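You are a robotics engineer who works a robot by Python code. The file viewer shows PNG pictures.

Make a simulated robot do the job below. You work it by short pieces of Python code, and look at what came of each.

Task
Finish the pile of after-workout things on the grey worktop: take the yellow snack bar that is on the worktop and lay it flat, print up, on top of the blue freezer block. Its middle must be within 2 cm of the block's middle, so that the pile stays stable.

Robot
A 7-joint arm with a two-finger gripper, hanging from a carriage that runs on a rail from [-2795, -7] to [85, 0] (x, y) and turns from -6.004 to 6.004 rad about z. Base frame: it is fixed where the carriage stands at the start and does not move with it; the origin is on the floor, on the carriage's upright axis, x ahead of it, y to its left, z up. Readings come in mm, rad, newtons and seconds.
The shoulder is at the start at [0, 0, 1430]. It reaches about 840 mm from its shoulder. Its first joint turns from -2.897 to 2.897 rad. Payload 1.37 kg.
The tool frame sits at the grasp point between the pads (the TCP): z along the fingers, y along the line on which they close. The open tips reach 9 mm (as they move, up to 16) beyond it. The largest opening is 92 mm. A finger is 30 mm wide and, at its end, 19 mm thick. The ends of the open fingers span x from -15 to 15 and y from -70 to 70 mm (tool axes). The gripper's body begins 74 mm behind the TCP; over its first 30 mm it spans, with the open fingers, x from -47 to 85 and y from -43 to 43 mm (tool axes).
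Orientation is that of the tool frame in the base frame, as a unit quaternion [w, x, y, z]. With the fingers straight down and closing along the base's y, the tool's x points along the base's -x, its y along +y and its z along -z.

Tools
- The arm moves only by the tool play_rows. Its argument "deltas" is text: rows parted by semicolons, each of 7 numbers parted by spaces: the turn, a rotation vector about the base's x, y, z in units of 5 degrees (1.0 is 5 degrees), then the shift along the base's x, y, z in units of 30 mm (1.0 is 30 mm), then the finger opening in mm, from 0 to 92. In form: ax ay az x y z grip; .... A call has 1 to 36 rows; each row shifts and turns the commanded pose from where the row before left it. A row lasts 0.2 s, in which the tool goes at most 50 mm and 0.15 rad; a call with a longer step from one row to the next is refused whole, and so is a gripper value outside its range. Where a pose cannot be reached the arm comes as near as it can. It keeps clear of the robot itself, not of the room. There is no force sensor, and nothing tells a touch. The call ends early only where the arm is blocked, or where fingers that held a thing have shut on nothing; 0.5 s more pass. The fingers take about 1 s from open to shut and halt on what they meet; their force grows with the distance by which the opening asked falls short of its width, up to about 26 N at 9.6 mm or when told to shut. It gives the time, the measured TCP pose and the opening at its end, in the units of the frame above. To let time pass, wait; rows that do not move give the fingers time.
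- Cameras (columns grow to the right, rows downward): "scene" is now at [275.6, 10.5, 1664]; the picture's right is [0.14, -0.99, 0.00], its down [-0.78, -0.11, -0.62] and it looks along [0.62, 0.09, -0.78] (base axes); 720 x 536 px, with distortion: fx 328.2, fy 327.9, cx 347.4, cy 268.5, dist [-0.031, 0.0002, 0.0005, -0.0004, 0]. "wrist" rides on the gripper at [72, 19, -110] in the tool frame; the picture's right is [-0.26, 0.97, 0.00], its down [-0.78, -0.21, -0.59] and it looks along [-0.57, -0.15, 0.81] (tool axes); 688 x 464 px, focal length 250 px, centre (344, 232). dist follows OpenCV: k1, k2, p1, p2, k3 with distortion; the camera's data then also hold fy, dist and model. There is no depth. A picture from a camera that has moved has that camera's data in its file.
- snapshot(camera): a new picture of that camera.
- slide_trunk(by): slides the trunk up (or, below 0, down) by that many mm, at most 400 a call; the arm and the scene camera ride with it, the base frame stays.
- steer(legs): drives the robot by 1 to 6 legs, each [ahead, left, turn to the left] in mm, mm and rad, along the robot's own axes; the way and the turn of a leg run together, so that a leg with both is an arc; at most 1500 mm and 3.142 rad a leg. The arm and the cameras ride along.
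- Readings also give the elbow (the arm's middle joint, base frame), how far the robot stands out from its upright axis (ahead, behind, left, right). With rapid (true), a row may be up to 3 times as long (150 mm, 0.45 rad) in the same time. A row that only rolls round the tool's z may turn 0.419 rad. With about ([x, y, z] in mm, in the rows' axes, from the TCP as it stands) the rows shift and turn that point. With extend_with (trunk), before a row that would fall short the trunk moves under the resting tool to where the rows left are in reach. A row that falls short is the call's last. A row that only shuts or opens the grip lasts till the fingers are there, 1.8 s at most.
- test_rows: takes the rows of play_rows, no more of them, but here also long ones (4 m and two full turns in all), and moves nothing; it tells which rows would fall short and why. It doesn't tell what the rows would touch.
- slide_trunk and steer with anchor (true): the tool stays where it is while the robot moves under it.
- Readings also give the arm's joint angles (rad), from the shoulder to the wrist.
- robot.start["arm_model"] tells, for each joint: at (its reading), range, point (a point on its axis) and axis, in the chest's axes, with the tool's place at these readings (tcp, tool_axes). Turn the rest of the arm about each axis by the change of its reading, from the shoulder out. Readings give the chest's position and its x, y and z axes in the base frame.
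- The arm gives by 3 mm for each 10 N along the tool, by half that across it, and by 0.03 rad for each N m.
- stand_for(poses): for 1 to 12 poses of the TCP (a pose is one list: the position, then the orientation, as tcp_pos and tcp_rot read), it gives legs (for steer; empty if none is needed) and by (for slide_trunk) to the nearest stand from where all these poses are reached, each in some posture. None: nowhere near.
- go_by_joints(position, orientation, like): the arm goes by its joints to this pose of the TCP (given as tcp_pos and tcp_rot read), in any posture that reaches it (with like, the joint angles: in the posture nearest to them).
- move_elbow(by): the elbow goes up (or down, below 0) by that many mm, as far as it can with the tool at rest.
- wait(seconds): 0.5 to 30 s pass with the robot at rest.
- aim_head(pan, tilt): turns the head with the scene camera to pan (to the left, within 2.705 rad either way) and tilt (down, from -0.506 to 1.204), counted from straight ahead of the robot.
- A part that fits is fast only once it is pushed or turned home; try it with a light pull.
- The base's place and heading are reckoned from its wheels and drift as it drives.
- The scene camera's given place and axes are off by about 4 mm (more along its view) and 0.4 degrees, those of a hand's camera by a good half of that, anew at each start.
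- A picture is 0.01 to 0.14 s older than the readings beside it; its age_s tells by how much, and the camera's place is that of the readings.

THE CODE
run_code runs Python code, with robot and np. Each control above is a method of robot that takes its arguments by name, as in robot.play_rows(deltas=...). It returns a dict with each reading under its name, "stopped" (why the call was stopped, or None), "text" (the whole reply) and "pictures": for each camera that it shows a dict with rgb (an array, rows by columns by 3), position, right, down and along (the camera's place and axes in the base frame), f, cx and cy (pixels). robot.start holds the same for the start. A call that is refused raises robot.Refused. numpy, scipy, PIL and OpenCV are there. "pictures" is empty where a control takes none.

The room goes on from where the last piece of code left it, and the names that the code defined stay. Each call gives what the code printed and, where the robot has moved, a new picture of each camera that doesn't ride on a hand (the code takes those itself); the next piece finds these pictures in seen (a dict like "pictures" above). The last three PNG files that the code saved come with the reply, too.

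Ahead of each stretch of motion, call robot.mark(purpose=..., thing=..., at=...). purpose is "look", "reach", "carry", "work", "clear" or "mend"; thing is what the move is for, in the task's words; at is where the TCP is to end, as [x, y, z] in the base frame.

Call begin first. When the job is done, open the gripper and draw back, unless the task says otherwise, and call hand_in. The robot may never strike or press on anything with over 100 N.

Request:
begin()

```text
The code runs in /workdir/runs/start0.
time: 0.0
tcp_pos: [354.7, 147.2, 1139.4]
tcp_rot: [0.0, -0.001, 1.0, 0.0]
opening: 91.4
joint angles: [-0.55, -0.38, 1.635, 0.756, 0.0, -2.011, 0.55]
elbow: [86.0, 54.6, 1269.9]
trunk travel left (down, up): [-469.0, 191.0]
robot x, y, heading: [-1.8, 1.8, 0.003]
stands out: [402.0, 129.0, 248.0, 109.0]
chest position: [0.3, -0.4, 1430.0]
chest axes: [[1.0, 0.0, 0.0], [0.0, 1.0, 0.0], [0.0, 0.0, 1.0]]
head pan, tilt: [0.138, 0.901]
at 0 s; pictures: scene
```

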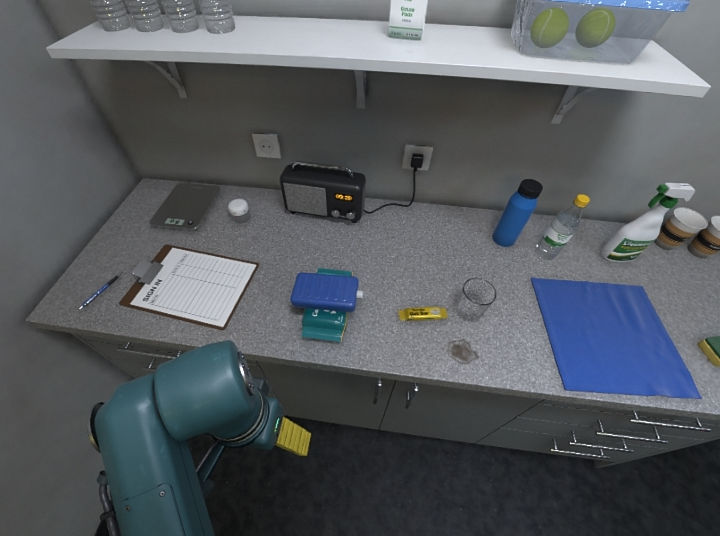

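```python
import cv2
from PIL import Image
print(robot.start.keys())
print(robot.start['arm_model'])
s=robot.snapshot(camera='scene'); p=s['pictures']['scene']
print({k:v for k,v in p.items() if k!='rgb'})
S0=p
Image.fromarray(p['rgb'][240:380,270:520]).resize((1500,840),Image.BICUBIC).save('a.png')
w=robot.snapshot(camera='wrist'); W0=w['pictures']['wrist']
print({k:v for k,v in W0.items() if k!='rgb'})
Image.fromarray(W0['rgb']).resize((1376,928),Image.BICUBIC).save('b.png')
```

```text
dict_keys(['stopped', 'text', 'time', 'tcp_pos', 'tcp_rot', 'opening', 'joint angles', 'elbow', 'trunk travel left (down, up)', 'robot x, y, heading', 'stands out', 'chest position', 'chest axes', 'head pan, tilt', 'pictures', 'arm_model'])
{'at': [-0.54943, -0.38118, 1.63572, 0.75538, 0.0, -2.00992, 0.54943], 'range': [[-2.86234, 2.86234], [-1.15192, 2.16421], [-0.45379, 1.65806], [0.03491, 2.56563], [-2.86234, 2.86234], [-2.00713, 2.00713], [-3.00197, 3.00197]], 'point': [[0.0, 0.0, 98.3], [0.0, 0.0, 0.0], [-49.4, -30.3, -144.7], [86.2, 52.8, -159.8], [170.9, 104.6, -151.9], [355.3, 146.7, -67.7], [355.3, 146.7, -137.7]], 'axis': [[0.0, 0.0, -1.0], [0.5222, -0.8528, 0.0], [0.5222, -0.8528, 0.0], [0.5222, -0.8528, 0.0], [0.7719, 0.4726, 0.4252], [0.5222, -0.8528, 0.0001], [0.0001, 0.0, -1.0]], 'slides': [False, False, False, False, False, False, False], 'tcp': [355.3, 146.7, -290.7], 'tool_axes': [[-1.0, 0.0, -0.0001], [0.0, 1.0, 0.0], [0.0001, 0.0, -1.0]]}
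{'position': array([ 275.6,   10.5, 1664. ]), 'right': array([ 0.1377, -0.9905,  0.    ]), 'down': array([-0.7758, -0.1078, -0.6217]), 'along': array([ 0.6157,  0.0856, -0.7833]), 'f': 328.2, 'cx': 347.4, 'cy': 268.5, 'fy': 327.9, 'dist': array([-0.031 ,  0.0002,  0.0005, -0.0004,  0.    ]), 'model': 'radial', 'age_s': 0.039}
{'position': array([ 284.6,  166.6, 1250. ]), 'right': array([ 2.618e-01,  9.651e-01, -1.000e-04]), 'down': array([ 0.7784, -0.2111,  0.5912]), 'along': array([ 0.5706, -0.1549, -0.8066]), 'f': 249.8, 'cx': 344.0, 'cy': 232.0, 'age_s': 0.039}
at 0 s; pictures: a.png, b.png
```

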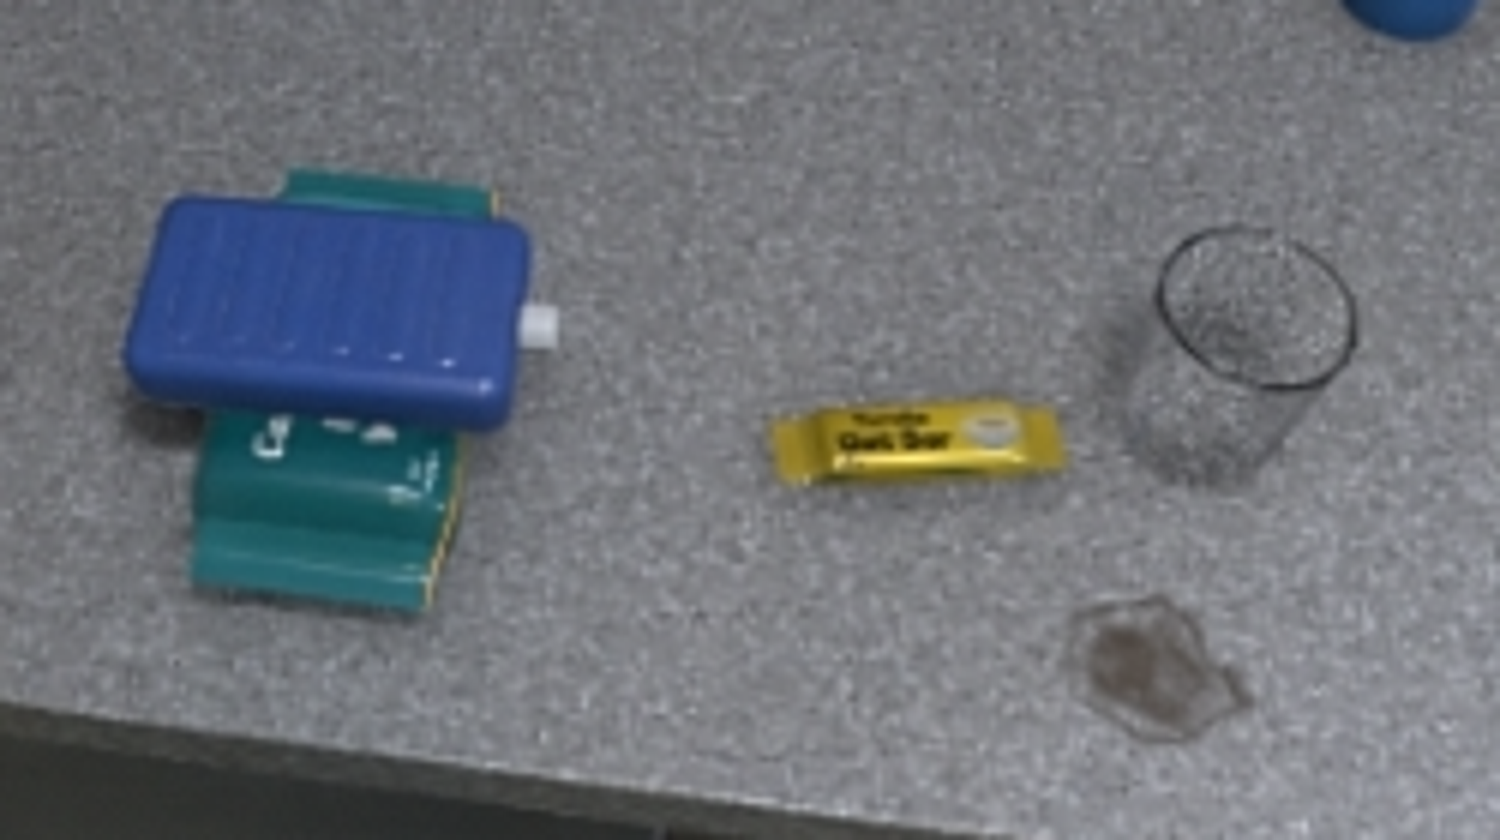

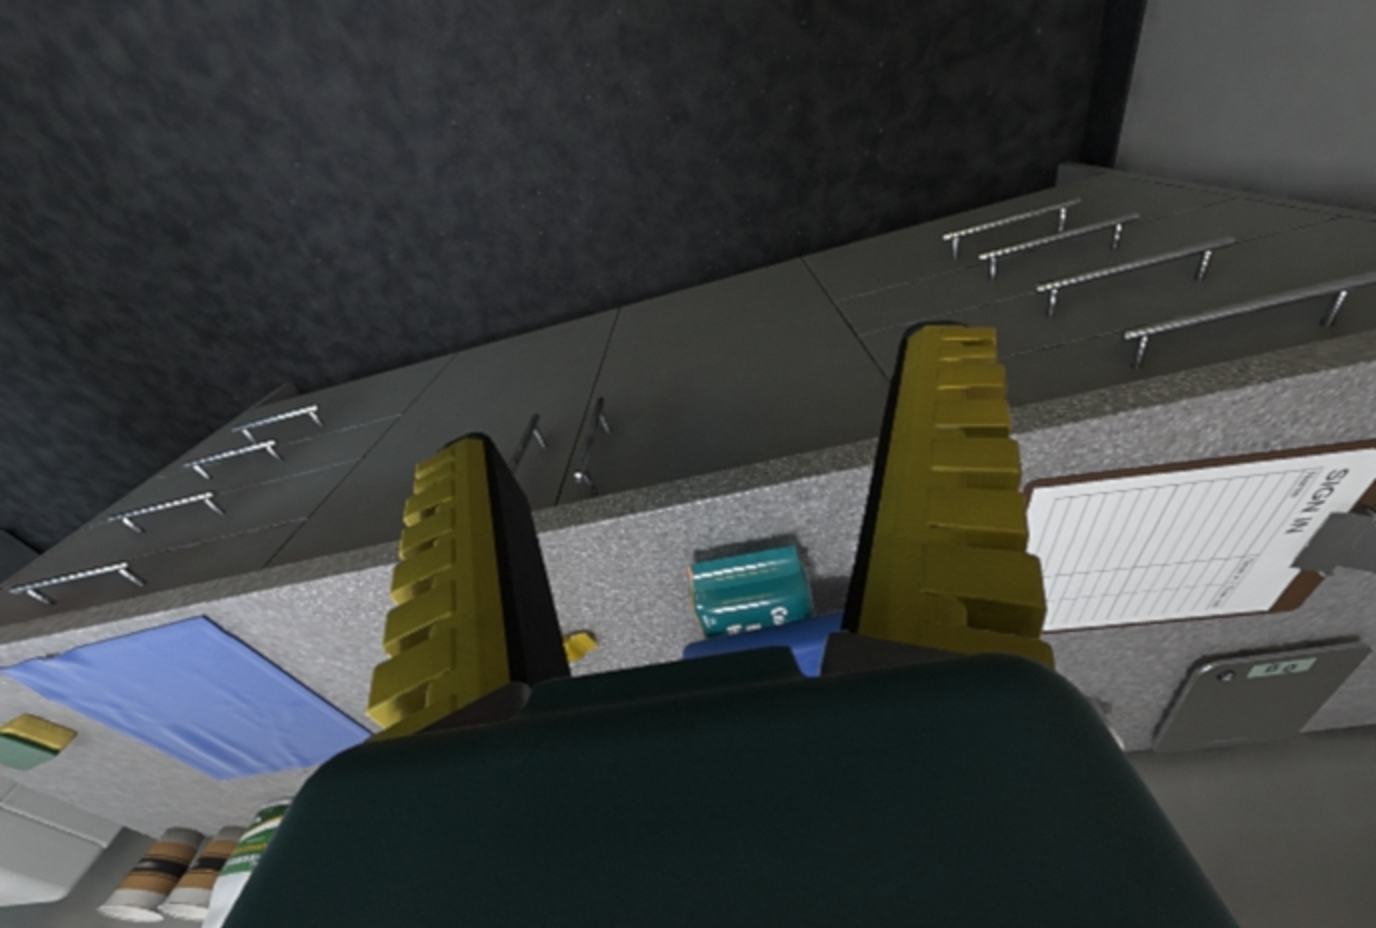

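```python
def ray(P,u,v):
    if 'dist' in P and P.get('dist') is not None:
        K=np.array([[P['f'],0,P['cx']],[0,P.get('fy',P['f']),P['cy']],[0,0,1]])
        x,y=cv2.undistortPoints(np.array([[[u,v]]],float),K,np.array(P['dist'],float))[0,0]
    else:
        x,y=(u-P['cx'])/P['f'],(v-P['cy'])/P['f']
    d=x*np.array(P['right'])+y*np.array(P['down'])+np.array(P['along'])
    return np.array(P['position'],float),d/np.linalg.norm(d)
def onz(P,u,v,z):
    o,d=ray(P,u,v); return o+d*(z-o[2])/d[2]
def tri(*obs):
    A=np.zeros((3,3));b=np.zeros(3);R=[]
    for P,u,v in obs:
        o,d=ray(P,u,v);M=np.eye(3)-np.outer(d,d);A+=M;b+=M@o;R.append((o,M))
    x=np.linalg.solve(A,b)
    return x.round(1),[round(float(np.linalg.norm(M@(x-o))),1) for o,M in R]
def proj(P,X):
    X=np.atleast_2d(np.array(X,float))-P['position']
    c=np.stack([X@P['right'],X@P['down'],X@P['along']],1)
    K=np.array([[P['f'],0,P['cx']],[0,P.get('fy',P['f']),P['cy']],[0,0,1]])
    d=np.array(P['dist'],float) if P.get('dist') is not None else np.zeros(5)
    return cv2.projectPoints(c,np.zeros(3),np.zeros(3),K,d)[0][:,0]
a=lambda X,Y:((X+.5)/6-.5+270,(Y+.5)/6-.5+240)
b=lambda X,Y:((X+.5)/2-.5,(Y+.5)/2-.5)
print('pack NR',tri((S0,*a(425,608)),(W0,*b(692,570))))
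print('pack NL',tri((S0,*a(193,580)),(W0,*b(795,545))))
print('cloth NL',tri((S0,565,389),(W0,*b(204,616))))
print('cloth FR',tri((S0,642,286),(W0,*b(222,779))))
print('clip FL',tri((S0,165,244),(W0,*b(1300,608))))
print('bar NL',tri((S0,*a(778,483)),(W0,*b(587,632))))
Image.fromarray(S0['rgb']).resize((1440,1072),Image.BICUBIC).save('a.png')
```

```text
pack NR (array([626. ,  76.7, 933.6]), [0.6, 0.6])
pack NL (array([629.8, 174.2, 923.2]), [0.2, 0.2])
cloth NL (array([ 582.1, -450.2,  914.9]), [2.1, 2.1])
cloth FR (array([ 919.2, -756.9,  912.6]), [0.6, 0.6])
clip FL (array([890.4, 685.6, 904. ]), [4.7, 4.7])
bar NL (array([712.6, -64.7, 915.9]), [0.6, 0.6])
at 0 s; pictures: a.png
```

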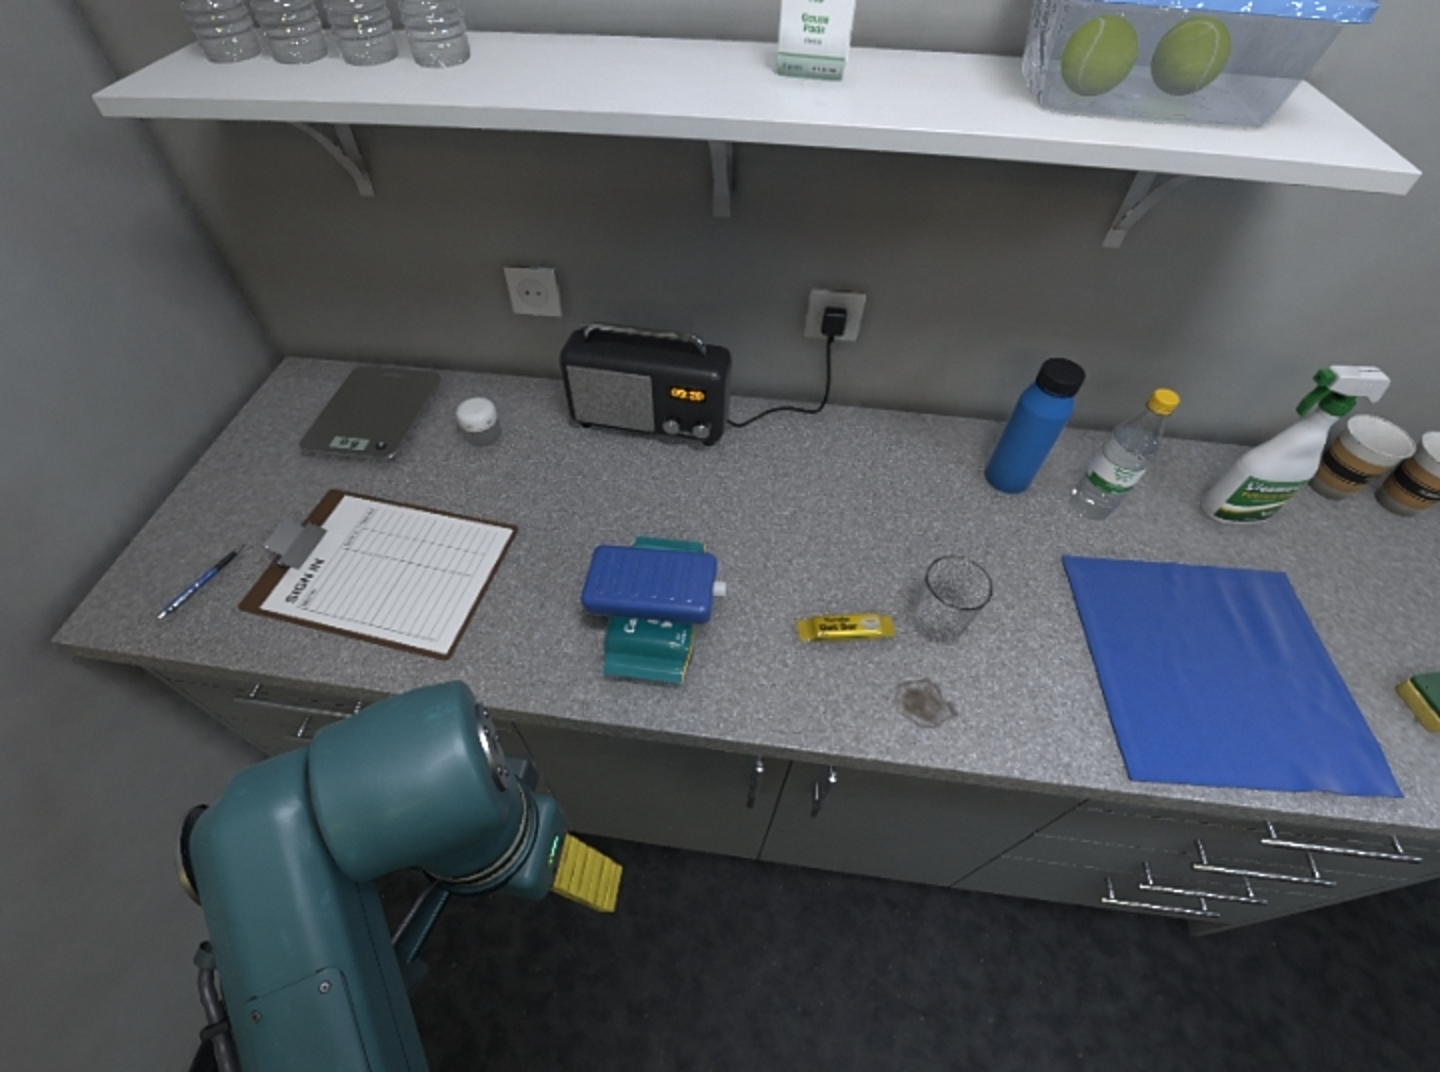

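```python
for n,pt in dict(NL=(778,483),FL=(770,417),FR=(1056,403),NR=(1067,470)).items(): print('bar',n,onz(S0,*a(*pt),918).round(1))
for n,pt in dict(NL=(128,365),FL=(170,197),FR=(530,220),NR=(508,392)).items(): print('block',n,onz(S0,*a(*pt),980).round(1))
print('glass base',onz(S0,*a(1195,425),912))
for z in (990,1010,1030,1050):
    print(z,[onz(S0,*a(*pt),z).round() for pt in [(1256,307),(1157,295),(1356,322)]])
print('wall',onz(S0,440,202,912),onz(S0,143,178,912),'front',onz(S0,400,374,912),onz(S0,27,320,912))
for z in (1350,1400,1450): print('shelf',z,onz(S0,360,58,z).round(),onz(S0,360,20,z).round())
from scipy.spatial.transform import Rotation as Rot
def q(R): x,y,z,w=R.as_quat(); return [w,x,y,z]
def Rq(qq): return Rot.from_quat([qq[1],qq[2],qq[3],qq[0]])
R0=Rq([0,0,1,0])
for yaw in (-77,103):
    R=Rot.from_euler('z',yaw,degrees=True)*R0
    print(yaw,R.as_matrix().round(2))
    print(robot.stand_for(poses=[[745,-125,920]+q(R),[745,-125,1060]+q(R),[735,130,990]+q(R),[735,130,1100]+q(R)])['text'])
```

```text
bar NL [711.8 -64.1 918. ]
bar FL [744.5 -59.2 918. ]
bar FR [ 769.1 -185.   918. ]
bar NR [ 735.2 -188.2  918. ]
block NL [694.2 209.7 980. ]
block FL [782.2 212.7 980. ]
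block FR [791.4  54.5 980. ]
block NR [702.8  53.  980. ]
glass base [ 769.83630129 -247.70387025  912.        ]
990 [array([ 780., -251.,  990.]), array([ 781., -211.,  990.]), array([ 778., -292.,  990.])]
1010 [array([ 765., -244., 1010.]), array([ 766., -204., 1010.]), array([ 763., -283., 1010.])]
1030 [array([ 750., -236., 1030.]), array([ 751., -198., 1030.]), array([ 748., -274., 1030.])]
1050 [array([ 735., -228., 1050.]), array([ 736., -191., 1050.]), array([ 734., -265., 1050.])]
wall [1206.3966634  -187.77273521  912.        ] [1196.93466388  926.1931399   912.        ] front [571.59895354 -72.50515861 912.        ] [574.85758063 917.35291294 912.        ]
shelf 1350 [1210.  108. 1350.] [1542.  145. 1350.]
shelf 1400 [1061.   92. 1400.] [1340.  124. 1400.]
shelf 1450 [ 912.   77. 1450.] [1139.  102. 1450.]
-77 [[-0.22  0.97  0.  ]
 [ 0.97  0.22  0.  ]
 [ 0.    0.   -1.  ]]
legs: None
by: None
103 [[ 0.22 -0.97  0.  ]
 [-0.97 -0.22  0.  ]
 [-0.    0.   -1.  ]]
legs: None
by: None
at 0 s; pictures: scene
```

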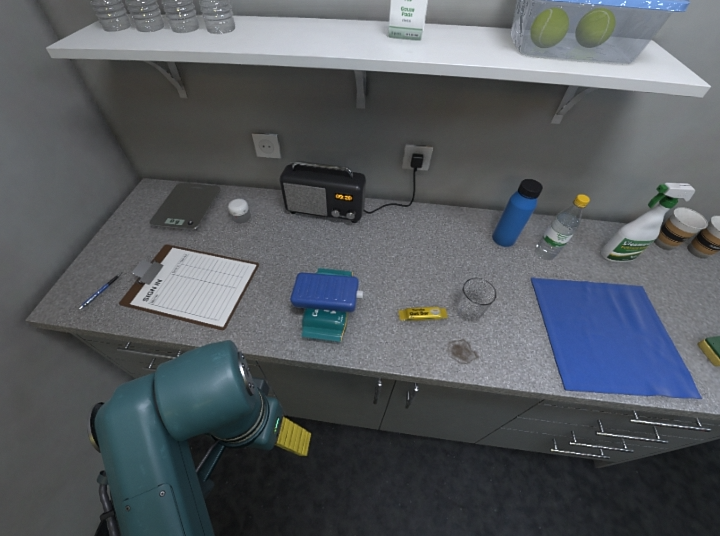

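```python
from scipy.optimize import least_squares, minimize
M=robot.start['arm_model']
q0=np.array(M['at']);PT=np.array(M['point']);AX=np.array(M['axis']);AX/=np.linalg.norm(AX,axis=1)[:,None];RG=np.array(M['range'])
T0=np.array(M['tcp']);TA=np.array(M['tool_axes']).T
def fk(qq,pts=False):
    R=np.eye(3);t=np.zeros(3);P=[]
    for i in range(7):
        P.append(R@PT[i]+t)
        Ri=Rot.from_rotvec(AX[i]*(qq[i]-q0[i])).as_matrix()
        t=R@(PT[i]-Ri@PT[i])+t;R=R@Ri
    if pts: return R@T0+t,R@TA,np.array(P)
    return R@T0+t,R@TA
print([np.linalg.norm(PT[i+1]-PT[i]).round(1) for i in range(6)])
r=minimize(lambda x:-np.linalg.norm(fk(x,True)[2][5]),q0,bounds=RG);print(r.fun,r.x)
def tool(yaw,phi,th,flip=False):
    # yaw: direction of the bar's width axis n from +x; phi: lean along the bar (wrist toward +y), th: lean across (wrist toward the robot)
    n=np.array([np.cos(np.radians(yaw)),np.sin(np.radians(yaw)),0]);l=np.array([-n[1],n[0],0])
    y=-n if flip else n;z=np.array([0,0,-1.]);x=np.cross(y,z)
    R=Rot.from_matrix(np.stack([x,y,z],1))
    return Rot.from_rotvec(-l*np.radians(th))*Rot.from_rotvec(-n*np.radians(phi))*R
def ik(p,R,base,seed,freez=False):
    def f(x):
        t,Rm=fk(x[:7]);bb=np.array(base,float)
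        if freez: bb[2]=x[7]*1000
        return np.r_[t+bb-p,300*(Rot.from_matrix(Rm)*R.inv()).as_rotvec()]
    lo,hi=RG[:,0],RG[:,1];x=np.clip(seed,lo+1e-3,hi-1e-3)
    if freez: lo=np.r_[lo,.961];hi=np.r_[hi,1.621];x=np.r_[x,base[2]/1000]
    r=least_squares(f,x,bounds=(lo,hi),max_nfev=80)
    return r.x,np.linalg.norm(r.fun)
for flip in (False,True):
  for phi in (0,15,30,45):
    for th in (0,5,10,15):
        R=tool(11,phi,th,flip)
        best=min((ik(np.array([740,-124,918]),R,[85,0,1200],np.array([0,1.2,.2,.2,s5,-1.6,s7]),True) for s5 in (0,) for s7 in (-1.5,1.5)),key=lambda t:t[1])
        print(flip,phi,th,best[0].round(2),round(best[1],1))
```

```text
[np.float64(98.3), np.float64(155.9), np.float64(159.8), np.float64(99.6), np.float64(207.0), np.float64(70.0)]
-622.1268092985982 [-0.54942984 -0.38117844 -0.2213502   0.5382056   1.57053575 -2.00713
  0.54943   ]
False 0 0 [ 0.09  1.57 -0.22  0.34 -0.01 -1.6   1.29  1.14] 43.9
False 0 5 [ 0.1   1.57 -0.22  0.35  0.02 -1.55  1.28  1.14] 29.4
False 0 10 [ 0.11  1.57 -0.22  0.35  0.05 -1.5   1.27  1.14] 14.9
False 0 15 [ 0.12  1.57 -0.22  0.36  0.08 -1.46  1.26  1.13] 0.7
False 15 0 [ 0.01  1.57 -0.22  0.29 -0.26 -1.53  1.36  1.13] 29.9
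False 15 5 [ 0.02  1.57 -0.22  0.29 -0.24 -1.47  1.37  1.13] 15.4
False 15 10 [ 0.03  1.57 -0.22  0.3  -0.22 -1.42  1.38  1.13] 1.0
False 15 15 [ 0.03  1.13  0.15  0.27 -0.21 -1.25  1.42  1.23] 0.0
False 30 0 [-0.06  1.57 -0.22  0.24 -0.52 -1.48  1.45  1.11] 19.9
False 30 5 [-0.06  1.57 -0.22  0.24 -0.51 -1.43  1.49  1.11] 6.7
False 30 10 [-0.05  1.45 -0.17  0.1  -0.54 -1.18  1.64  1.2 ] 0.0
False 30 15 [-0.05  2.04 -0.41  0.06 -0.49 -1.38  1.52  0.96] 0.0
False 45 0 [-0.12  1.57 -0.22  0.2  -0.79 -1.47  1.54  1.08] 13.8
False 45 5 [-0.12  1.57 -0.22  0.2  -0.79 -1.43  1.6   1.07] 2.9
False 45 10 [-0.12  1.4   0.11  0.23 -0.77 -1.52  1.52  1.02] 0.0
False 45 15 [-0.11  1.03  0.19  0.28 -0.8  -1.28  1.75  1.18] 0.0
True 0 0 [ 0.09  1.57 -0.22  0.34 -0.01 -1.6  -1.85  1.14] 43.9
True 0 5 [ 0.1   1.57 -0.22  0.35  0.02 -1.55 -1.86  1.14] 29.4
True 0 10 [ 0.11  1.57 -0.22  0.35  0.05 -1.5  -1.87  1.14] 14.9
True 0 15 [ 0.12  1.57 -0.22  0.36  0.08 -1.46 -1.89  1.13] 0.7
True 15 0 [ 0.18  1.57 -0.22  0.4   2.86  1.6   1.16  1.13] 29.7
True 15 5 [ 0.02  1.57 -0.22  0.29 -0.24 -1.47 -1.77  1.13] 15.4
True 15 10 [ 0.02  1.14  0.22  0.3  -0.22 -1.42 -1.76  1.19] 12.5
True 15 15 [ 0.03  1.11  0.24  0.31 -0.2  -1.35 -1.75  1.19] 0.0
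True 30 0 [-0.06  1.57 -0.22  0.24 -0.52 -1.48 -1.69  1.11] 19.9
True 30 5 [ 0.12  1.57 -0.22  0.43  2.67  1.53  1.24  1.11] 1.3
True 30 10 [-0.05  1.25  0.14  0.23 -0.5  -1.4  -1.63  1.14] 0.0
True 30 15 [ 0.13  1.68 -0.39  0.05  2.64  0.98  1.53  1.23] 0.0
True 45 0 [-0.12  1.57 -0.22  0.2  -0.79 -1.47 -1.6   1.08] 13.8
True 45 5 [-0.12  1.09  0.18  0.32 -0.78 -1.43 -1.57  1.15] 18.0
True 45 10 [ 0.03  1.44 -0.2   0.24  2.36  1.23  1.6   1.21] 0.0
True 45 15 [-0.11  1.    0.24  0.38 -0.78 -1.35 -1.47  1.15] 2.5
at 0 s; pictures: none, as the robot has not moved
```

```python
import time
for yaw in (11,21):
  for phi in (15,25,35,45):
    out=[]
    for th in (0,3,6,9,12,15,20):
        R=tool(yaw,phi,th,True)
        r=robot.stand_for(poses=[[740,-124,928]+q(R)])
        out.append((th,r['legs'],r['by']))
        if r['legs'] is not None: break
    print(yaw,phi,out[-1])
```

```text
11 15 (20, [[82.0, 0.2, 0.0]], -300.0)
11 25 (15, [[82.0, 0.2, 0.0]], -300.0)
11 35 (15, [[82.0, 0.2, 0.0]], -300.0)
11 45 (15, [[82.0, 0.2, 0.0]], -300.0)
21 15 (20, [[82.0, 0.2, 0.0]], -300.0)
21 25 (12, [[82.0, 0.2, 0.0]], -300.0)
21 35 (9, [[82.0, 0.2, 0.0]], -300.0)
21 45 (6, [[82.0, 0.2, 0.0]], -300.0)
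at 0 s; pictures: scene
```

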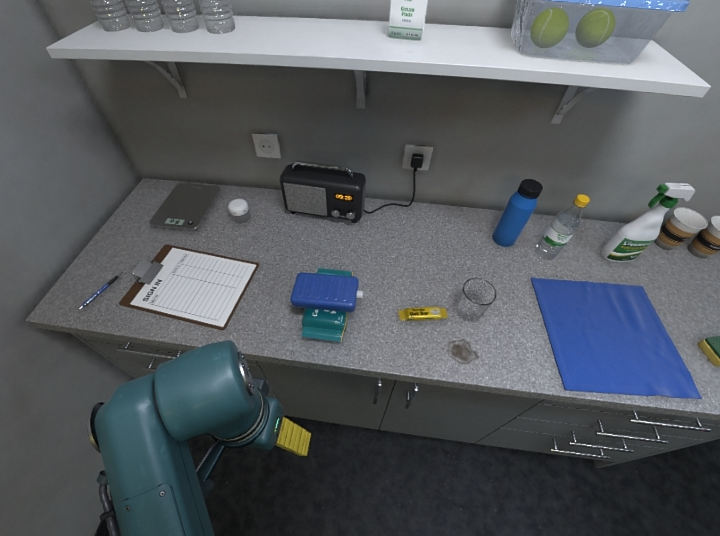

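```python
robot.mark(purpose='reach',thing='yellow snack bar',at=[740,-124,928])
r=robot.steer(legs=[[87,0,0]]);print(r['text'])
S1=robot.snapshot(camera='scene')['pictures']['scene'];W1=robot.snapshot(camera='wrist')['pictures']['wrist']
Image.fromarray(W1['rgb']).resize((1376,928),Image.BICUBIC).save('b.png')
st=r
```

```text
time: 1.3
tcp_pos: [435.7, 147.6, 1139.0]
tcp_rot: [0.0, -0.002, 1.0, 0.0]
opening: 91.4
joint angles: [-0.55, -0.38, 1.635, 0.756, 0.0, -2.011, 0.55]
elbow: [166.4, 52.4, 1270.1]
trunk travel left (down, up): [-469.0, 191.0]
robot x, y, heading: [80.9, 1.7, 0.002]
stands out: [402.0, 129.0, 248.0, 109.0]
chest position: [82.3, 0.9, 1430.1]
chest axes: [[1.0, 0.0019, -0.0001], [-0.0019, 1.0, 0.0], [0.0001, 0.0, 1.0]]
head pan, tilt: [0.138, 0.901]
at 1 s; pictures: scene, b.png
```

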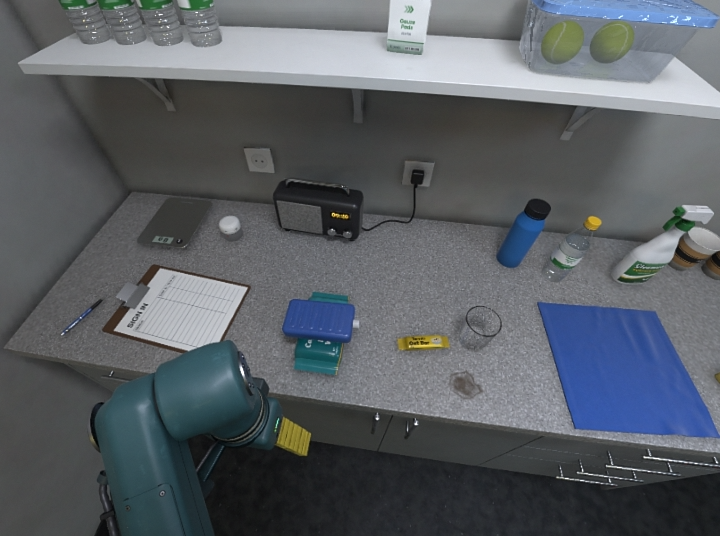

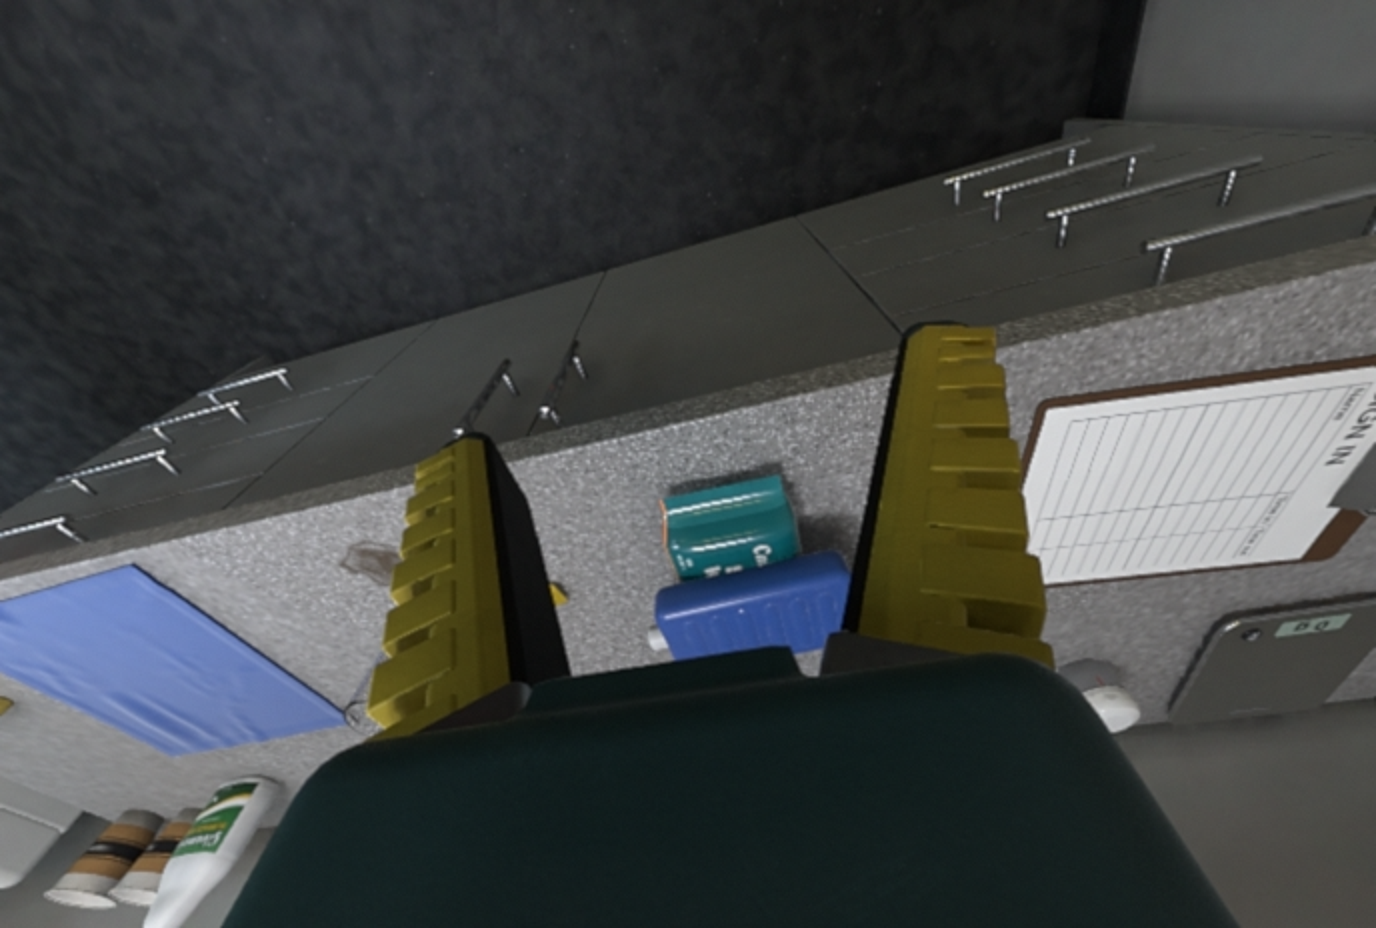

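```python
def row(p0,Ra,p1,Rb,g):
    rv=np.degrees((Rb*Ra.inv()).as_rotvec())/5;d=(np.array(p1,float)-p0)/30
    return ' '.join('%.4f'%v for v in (*rv,*d))+' %.1f'%g
pc=np.array(st['tcp_pos']);Rc=Rq(st['tcp_rot'])
def tst(p,R):
    p=np.array(p,float);z=R.as_matrix()[:,2]
    p[2]=1430+223*z[2]
    mid=p+np.array([-90,20,0])
    return robot.test_rows(deltas=row(pc,Rc,mid,R,60)+';'+row(mid,R,p,R,60))
for yaw,phi,th in [(11,30,5),(11,30,8),(11,30,11),(11,40,5),(11,40,8),(11,40,11),(21,35,3),(21,35,6)]:
    r=tst([740,-124,0],tool(yaw,phi,th,True));print(yaw,phi,th,r['text'])
print(r.keys())
```

```text
11 30 5 would fall short: row 1, 2 (row 1: joint 3, 6 at its end (1 is at the shoulder); short by 326.0 mm and 1.693 rad; no clear posture reaches the last pose from here; it does with the tool turned by [0.035, -0.227, 0.122] rad about the base axes; with extend_with the robot looks for a place from which the rows are in reach)
11 30 8 would fall short: row 1 (row 1: joint 3, 6 at its end (1 is at the shoulder); short by 316.0 mm and 1.641 rad; another posture of the arm reaches the last pose; with extend_with the robot looks for a place from which the rows are in reach)
11 30 11 would fall short: row 1 (row 1: joint 3, 6 at its end (1 is at the shoulder); short by 317.0 mm and 1.623 rad; another posture of the arm reaches the last pose; with extend_with the robot looks for a place from which the rows are in reach)
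11 40 5 would fall short: row 1, 2 (row 1: joint 3, 6 at its end (1 is at the shoulder); short by 340.0 mm and 1.763 rad; another posture of the arm reaches the last pose; with extend_with the robot looks for a place from which the rows are in reach)
11 40 8 would fall short: row 1 (row 1: joint 3, 6 at its end (1 is at the shoulder); short by 340.0 mm and 1.745 rad; another posture of the arm reaches the last pose; with extend_with the robot looks for a place from which the rows are in reach)
11 40 11 would fall short: row 1 (row 1: joint 3, 6 at its end (1 is at the shoulder); short by 340.0 mm and 1.745 rad; another posture of the arm reaches the last pose; with extend_with the robot looks for a place from which the rows are in reach)
21 35 3 would fall short: row 1 (row 1: joint 3, 6 at its end (1 is at the shoulder); short by 331.0 mm and 1.885 rad; another posture of the arm reaches the last pose; with extend_with the robot looks for a place from which the rows are in reach)
21 35 6 would fall short: row 1 (row 1: joint 3, 6 at its end (1 is at the shoulder); short by 332.0 mm and 1.885 rad; another posture of the arm reaches the last pose; with extend_with the robot looks for a place from which the rows are in reach)
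dict_keys(['stopped', 'text', 'would fall short', 'pictures'])
at 1 s; pictures: scene
```

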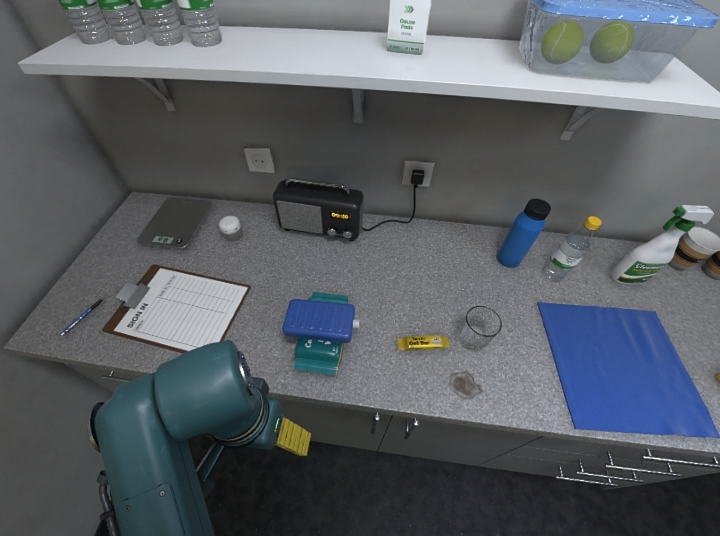

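```python
from scipy.spatial.transform import Slerp
def path(p0,Ra,p1,Rb,g0,g1,n,ease=True):
    s=np.linspace(0,1,n+1)
    if ease: s=0.5*s+0.5*(3*s**2-2*s**3)
    sl=Slerp([0,1],Rot.concatenate([Ra,Rb]));p0=np.array(p0,float);p1=np.array(p1,float)
    return [(p0+(p1-p0)*t,sl(min(t,1)),g0+(g1-g0)*t) for t in s]
def rows(W): return ';'.join(row(W[i][0],W[i][1],W[i+1][0],W[i+1][1],W[i+1][2]) for i in range(len(W)-1))
Rh=tool(12,35,7,True);ph=np.array([688,-115,1040.])
W=path(pc,Rc,ph,Rh,60,60,18)
print(robot.test_rows(deltas=rows(W))['text'])
print(max((W[i+1][1]*W[i][1].inv()).magnitude() for i in range(18)))
for zz in (1430,1280,1120):
    print(ik(ph,Rh,[82,1,zz],np.array([0,1.0,.3,.4,-.5,-1.5,-1.6])))
```

```text
every row is in reach
0.12589244182071696
(array([-0.09599393,  0.80771793,  0.1985766 ,  0.40458779, -0.62271516,
       -1.26740266, -1.50034559]), np.float64(4.065672664944775))
(array([-0.09805054,  0.77144534,  0.59821225,  0.37727448, -0.59315722,
       -1.55286553, -1.69210952]), np.float64(3.018439816980361e-08))
(array([-0.09676051,  1.13246146,  0.4821066 ,  0.40404176, -0.60824031,
       -1.77947035, -1.8468679 ]), np.float64(2.2026329616094036))
at 1 s; pictures: scene
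```

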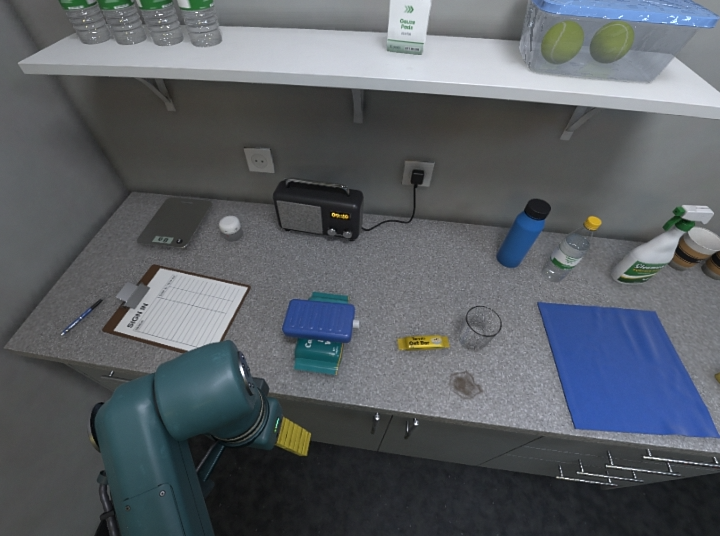

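```python
robot.mark(purpose='reach',thing='yellow snack bar',at=[740,-124,935])
st=robot.play_rows(deltas=rows(W));print(st['text'])
S2=robot.snapshot(camera='scene')['pictures']['scene'];W2=robot.snapshot(camera='wrist')['pictures']['wrist']
Image.fromarray(W2['rgb']).resize((1376,928),Image.BICUBIC).save('b.png')
```

```text
time: 5.4
tcp_pos: [689.5, -117.5, 1038.5]
tcp_rot: [0.143, 0.727, -0.615, 0.27]
opening: 60.1
joint angles: [-0.089, 0.892, 0.312, 0.051, -0.654, -1.148, -1.403]
elbow: [363.6, 27.2, 1309.2]
joints allow a turn about the tool's z of: [4.363, -1.571]
trunk travel left (down, up): [-469.0, 191.0]
robot x, y, heading: [80.9, 1.7, 0.002]
stands out: [658.0, 94.0, 121.0, 148.0]
chest position: [82.4, 0.9, 1430.0]
chest axes: [[1.0, 0.0019, 0.0], [-0.0019, 1.0, 0.0], [0.0, 0.0, 1.0]]
head pan, tilt: [0.138, 0.901]
at 5 s; pictures: scene, b.png
```

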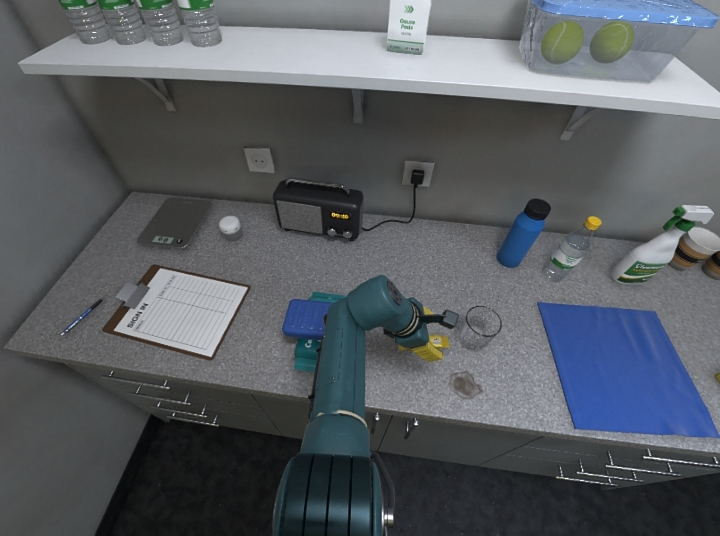

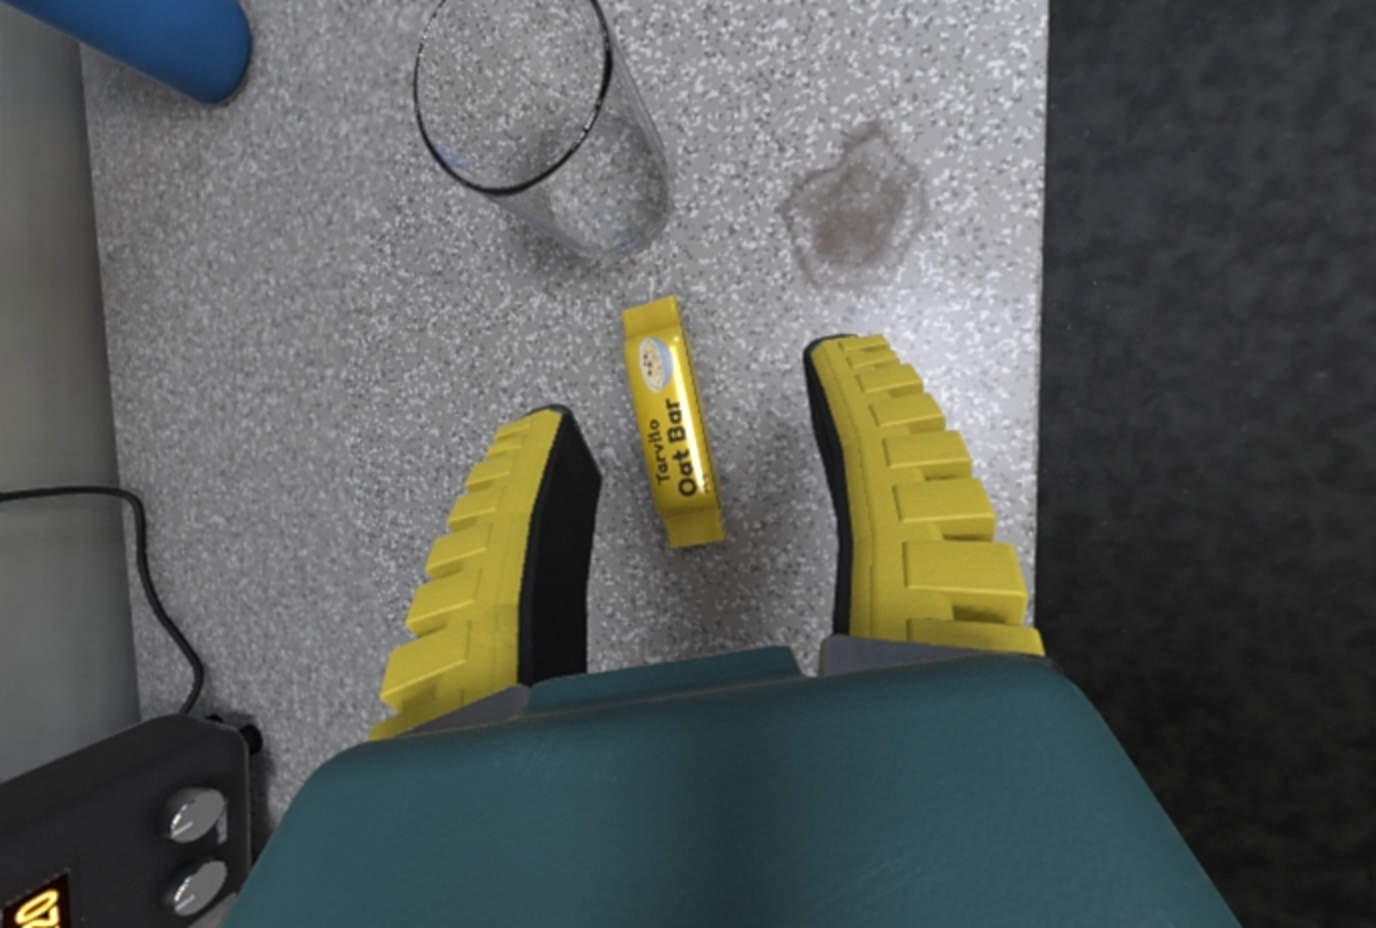

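```python
st=robot.slide_trunk(by=-295,anchor=True);print(st['text'])
S3=robot.snapshot(camera='scene')['pictures']['scene'];W3=robot.snapshot(camera='wrist')['pictures']['wrist']
Image.fromarray(S3['rgb']).resize((1440,1072),Image.BICUBIC).save('a.png')
Image.fromarray(W3['rgb']).resize((1376,928),Image.BICUBIC).save('b.png')
```

```text
time: 7.7
tcp_pos: [690.1, -116.5, 1041.1]
tcp_rot: [0.142, 0.727, -0.614, 0.27]
opening: 60.1
joint angles: [-0.091, 0.829, 0.377, 0.134, -0.634, -1.216, -1.456]
elbow: [355.6, 24.7, 1284.5]
out of reach, approached as far as the arm can: row 1
trunk travel left (down, up): [-454.0, 206.0]
robot x, y, heading: [80.9, 1.7, 0.002]
stands out: [659.0, 94.0, 121.0, 147.0]
chest position: [82.2, -0.1, 1415.0]
chest axes: [[1.0, 0.0019, 0.0], [-0.0019, 1.0, 0.0], [0.0, 0.0, 1.0]]
head pan, tilt: [0.138, 0.901]
at 8 s; pictures: scene, a.png, b.png
```

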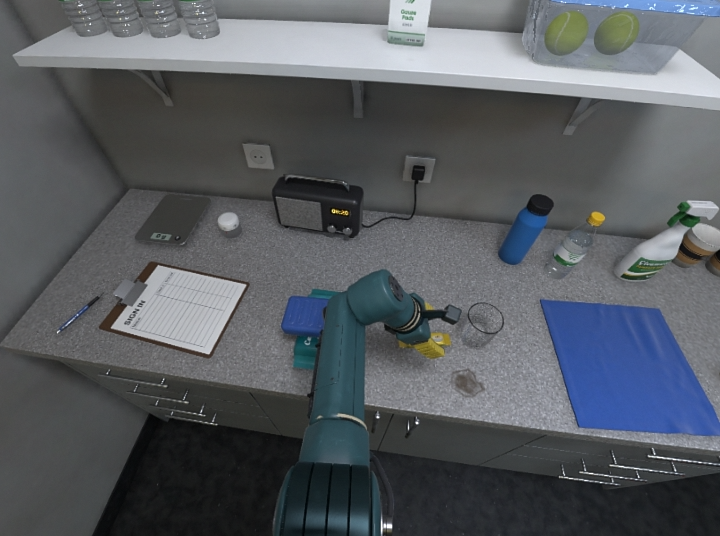

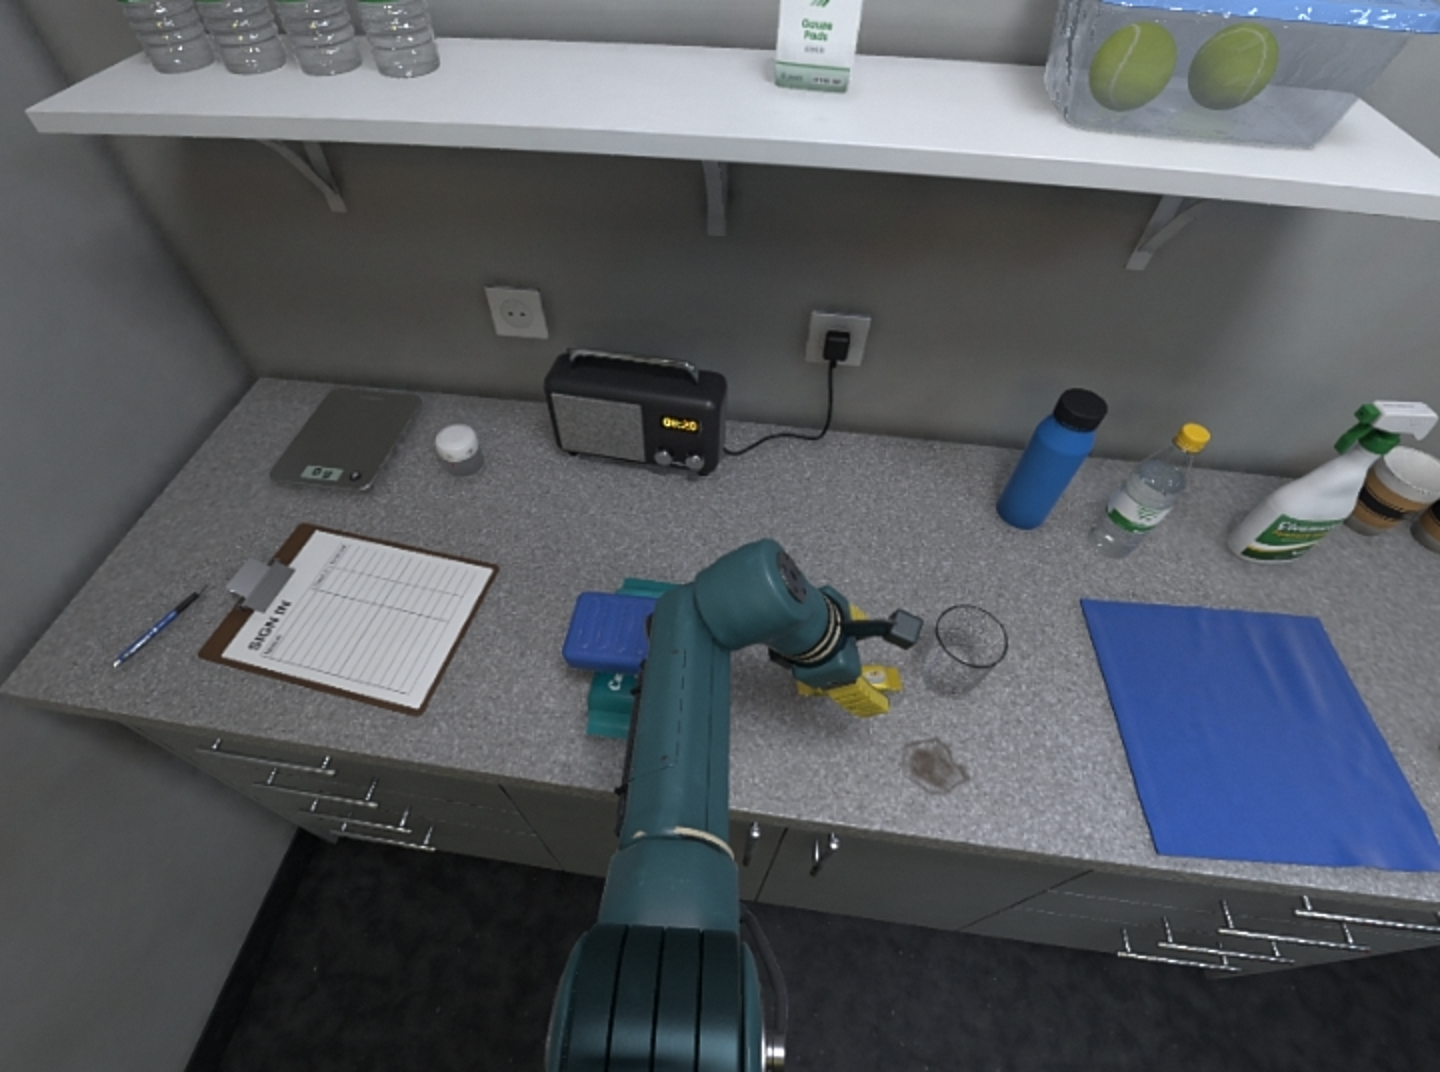

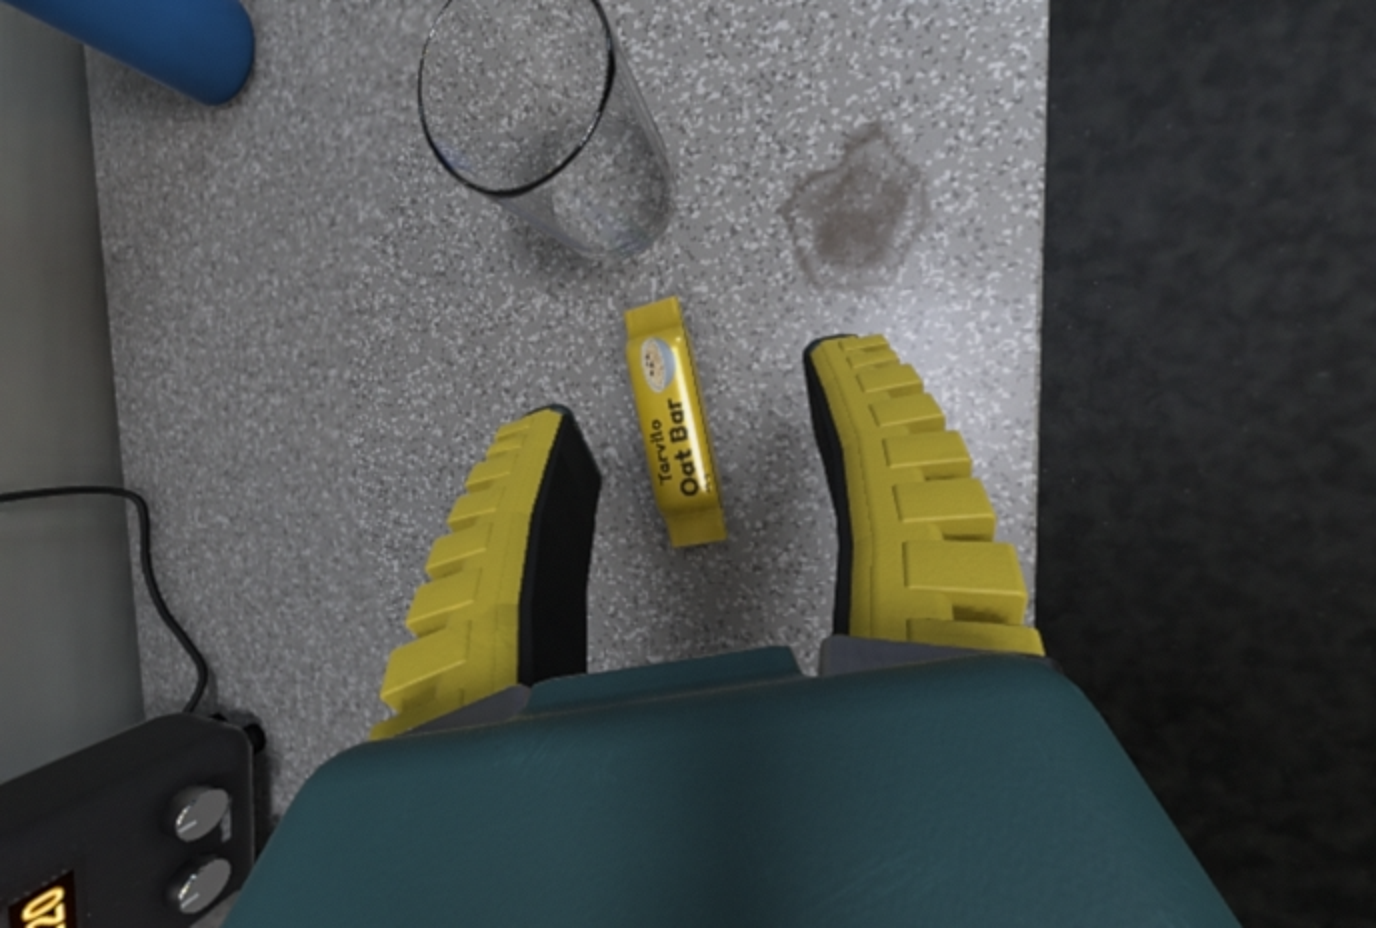

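```python
st=robot.slide_trunk(by=-280,anchor=True);print(st['text'])
S4=robot.snapshot(camera='scene')['pictures']['scene'];W4=robot.snapshot(camera='wrist')['pictures']['wrist']
Image.fromarray(S4['rgb']).resize((1440,1072),Image.BICUBIC).save('a.png')
Image.fromarray(W4['rgb']).resize((1376,928),Image.BICUBIC).save('b.png')
```

```text
time: 10.7
tcp_pos: [689.6, -116.8, 1039.9]
tcp_rot: [0.142, 0.727, -0.614, 0.27]
opening: 60.1
joint angles: [-0.093, 0.773, 0.449, 0.237, -0.613, -1.314, -1.527]
elbow: [345.6, 25.2, 1256.7]
out of reach, approached as far as the arm can: row 1
trunk travel left (down, up): [-426.0, 234.0]
robot x, y, heading: [80.9, 1.7, 0.002]
stands out: [659.0, 94.0, 121.0, 147.0]
chest position: [82.6, -0.7, 1387.2]
chest axes: [[1.0, 0.0019, 0.0], [-0.0019, 1.0, 0.0], [0.0, 0.0, 1.0]]
head pan, tilt: [0.138, 0.901]
at 11 s; pictures: scene, a.png, b.png
```

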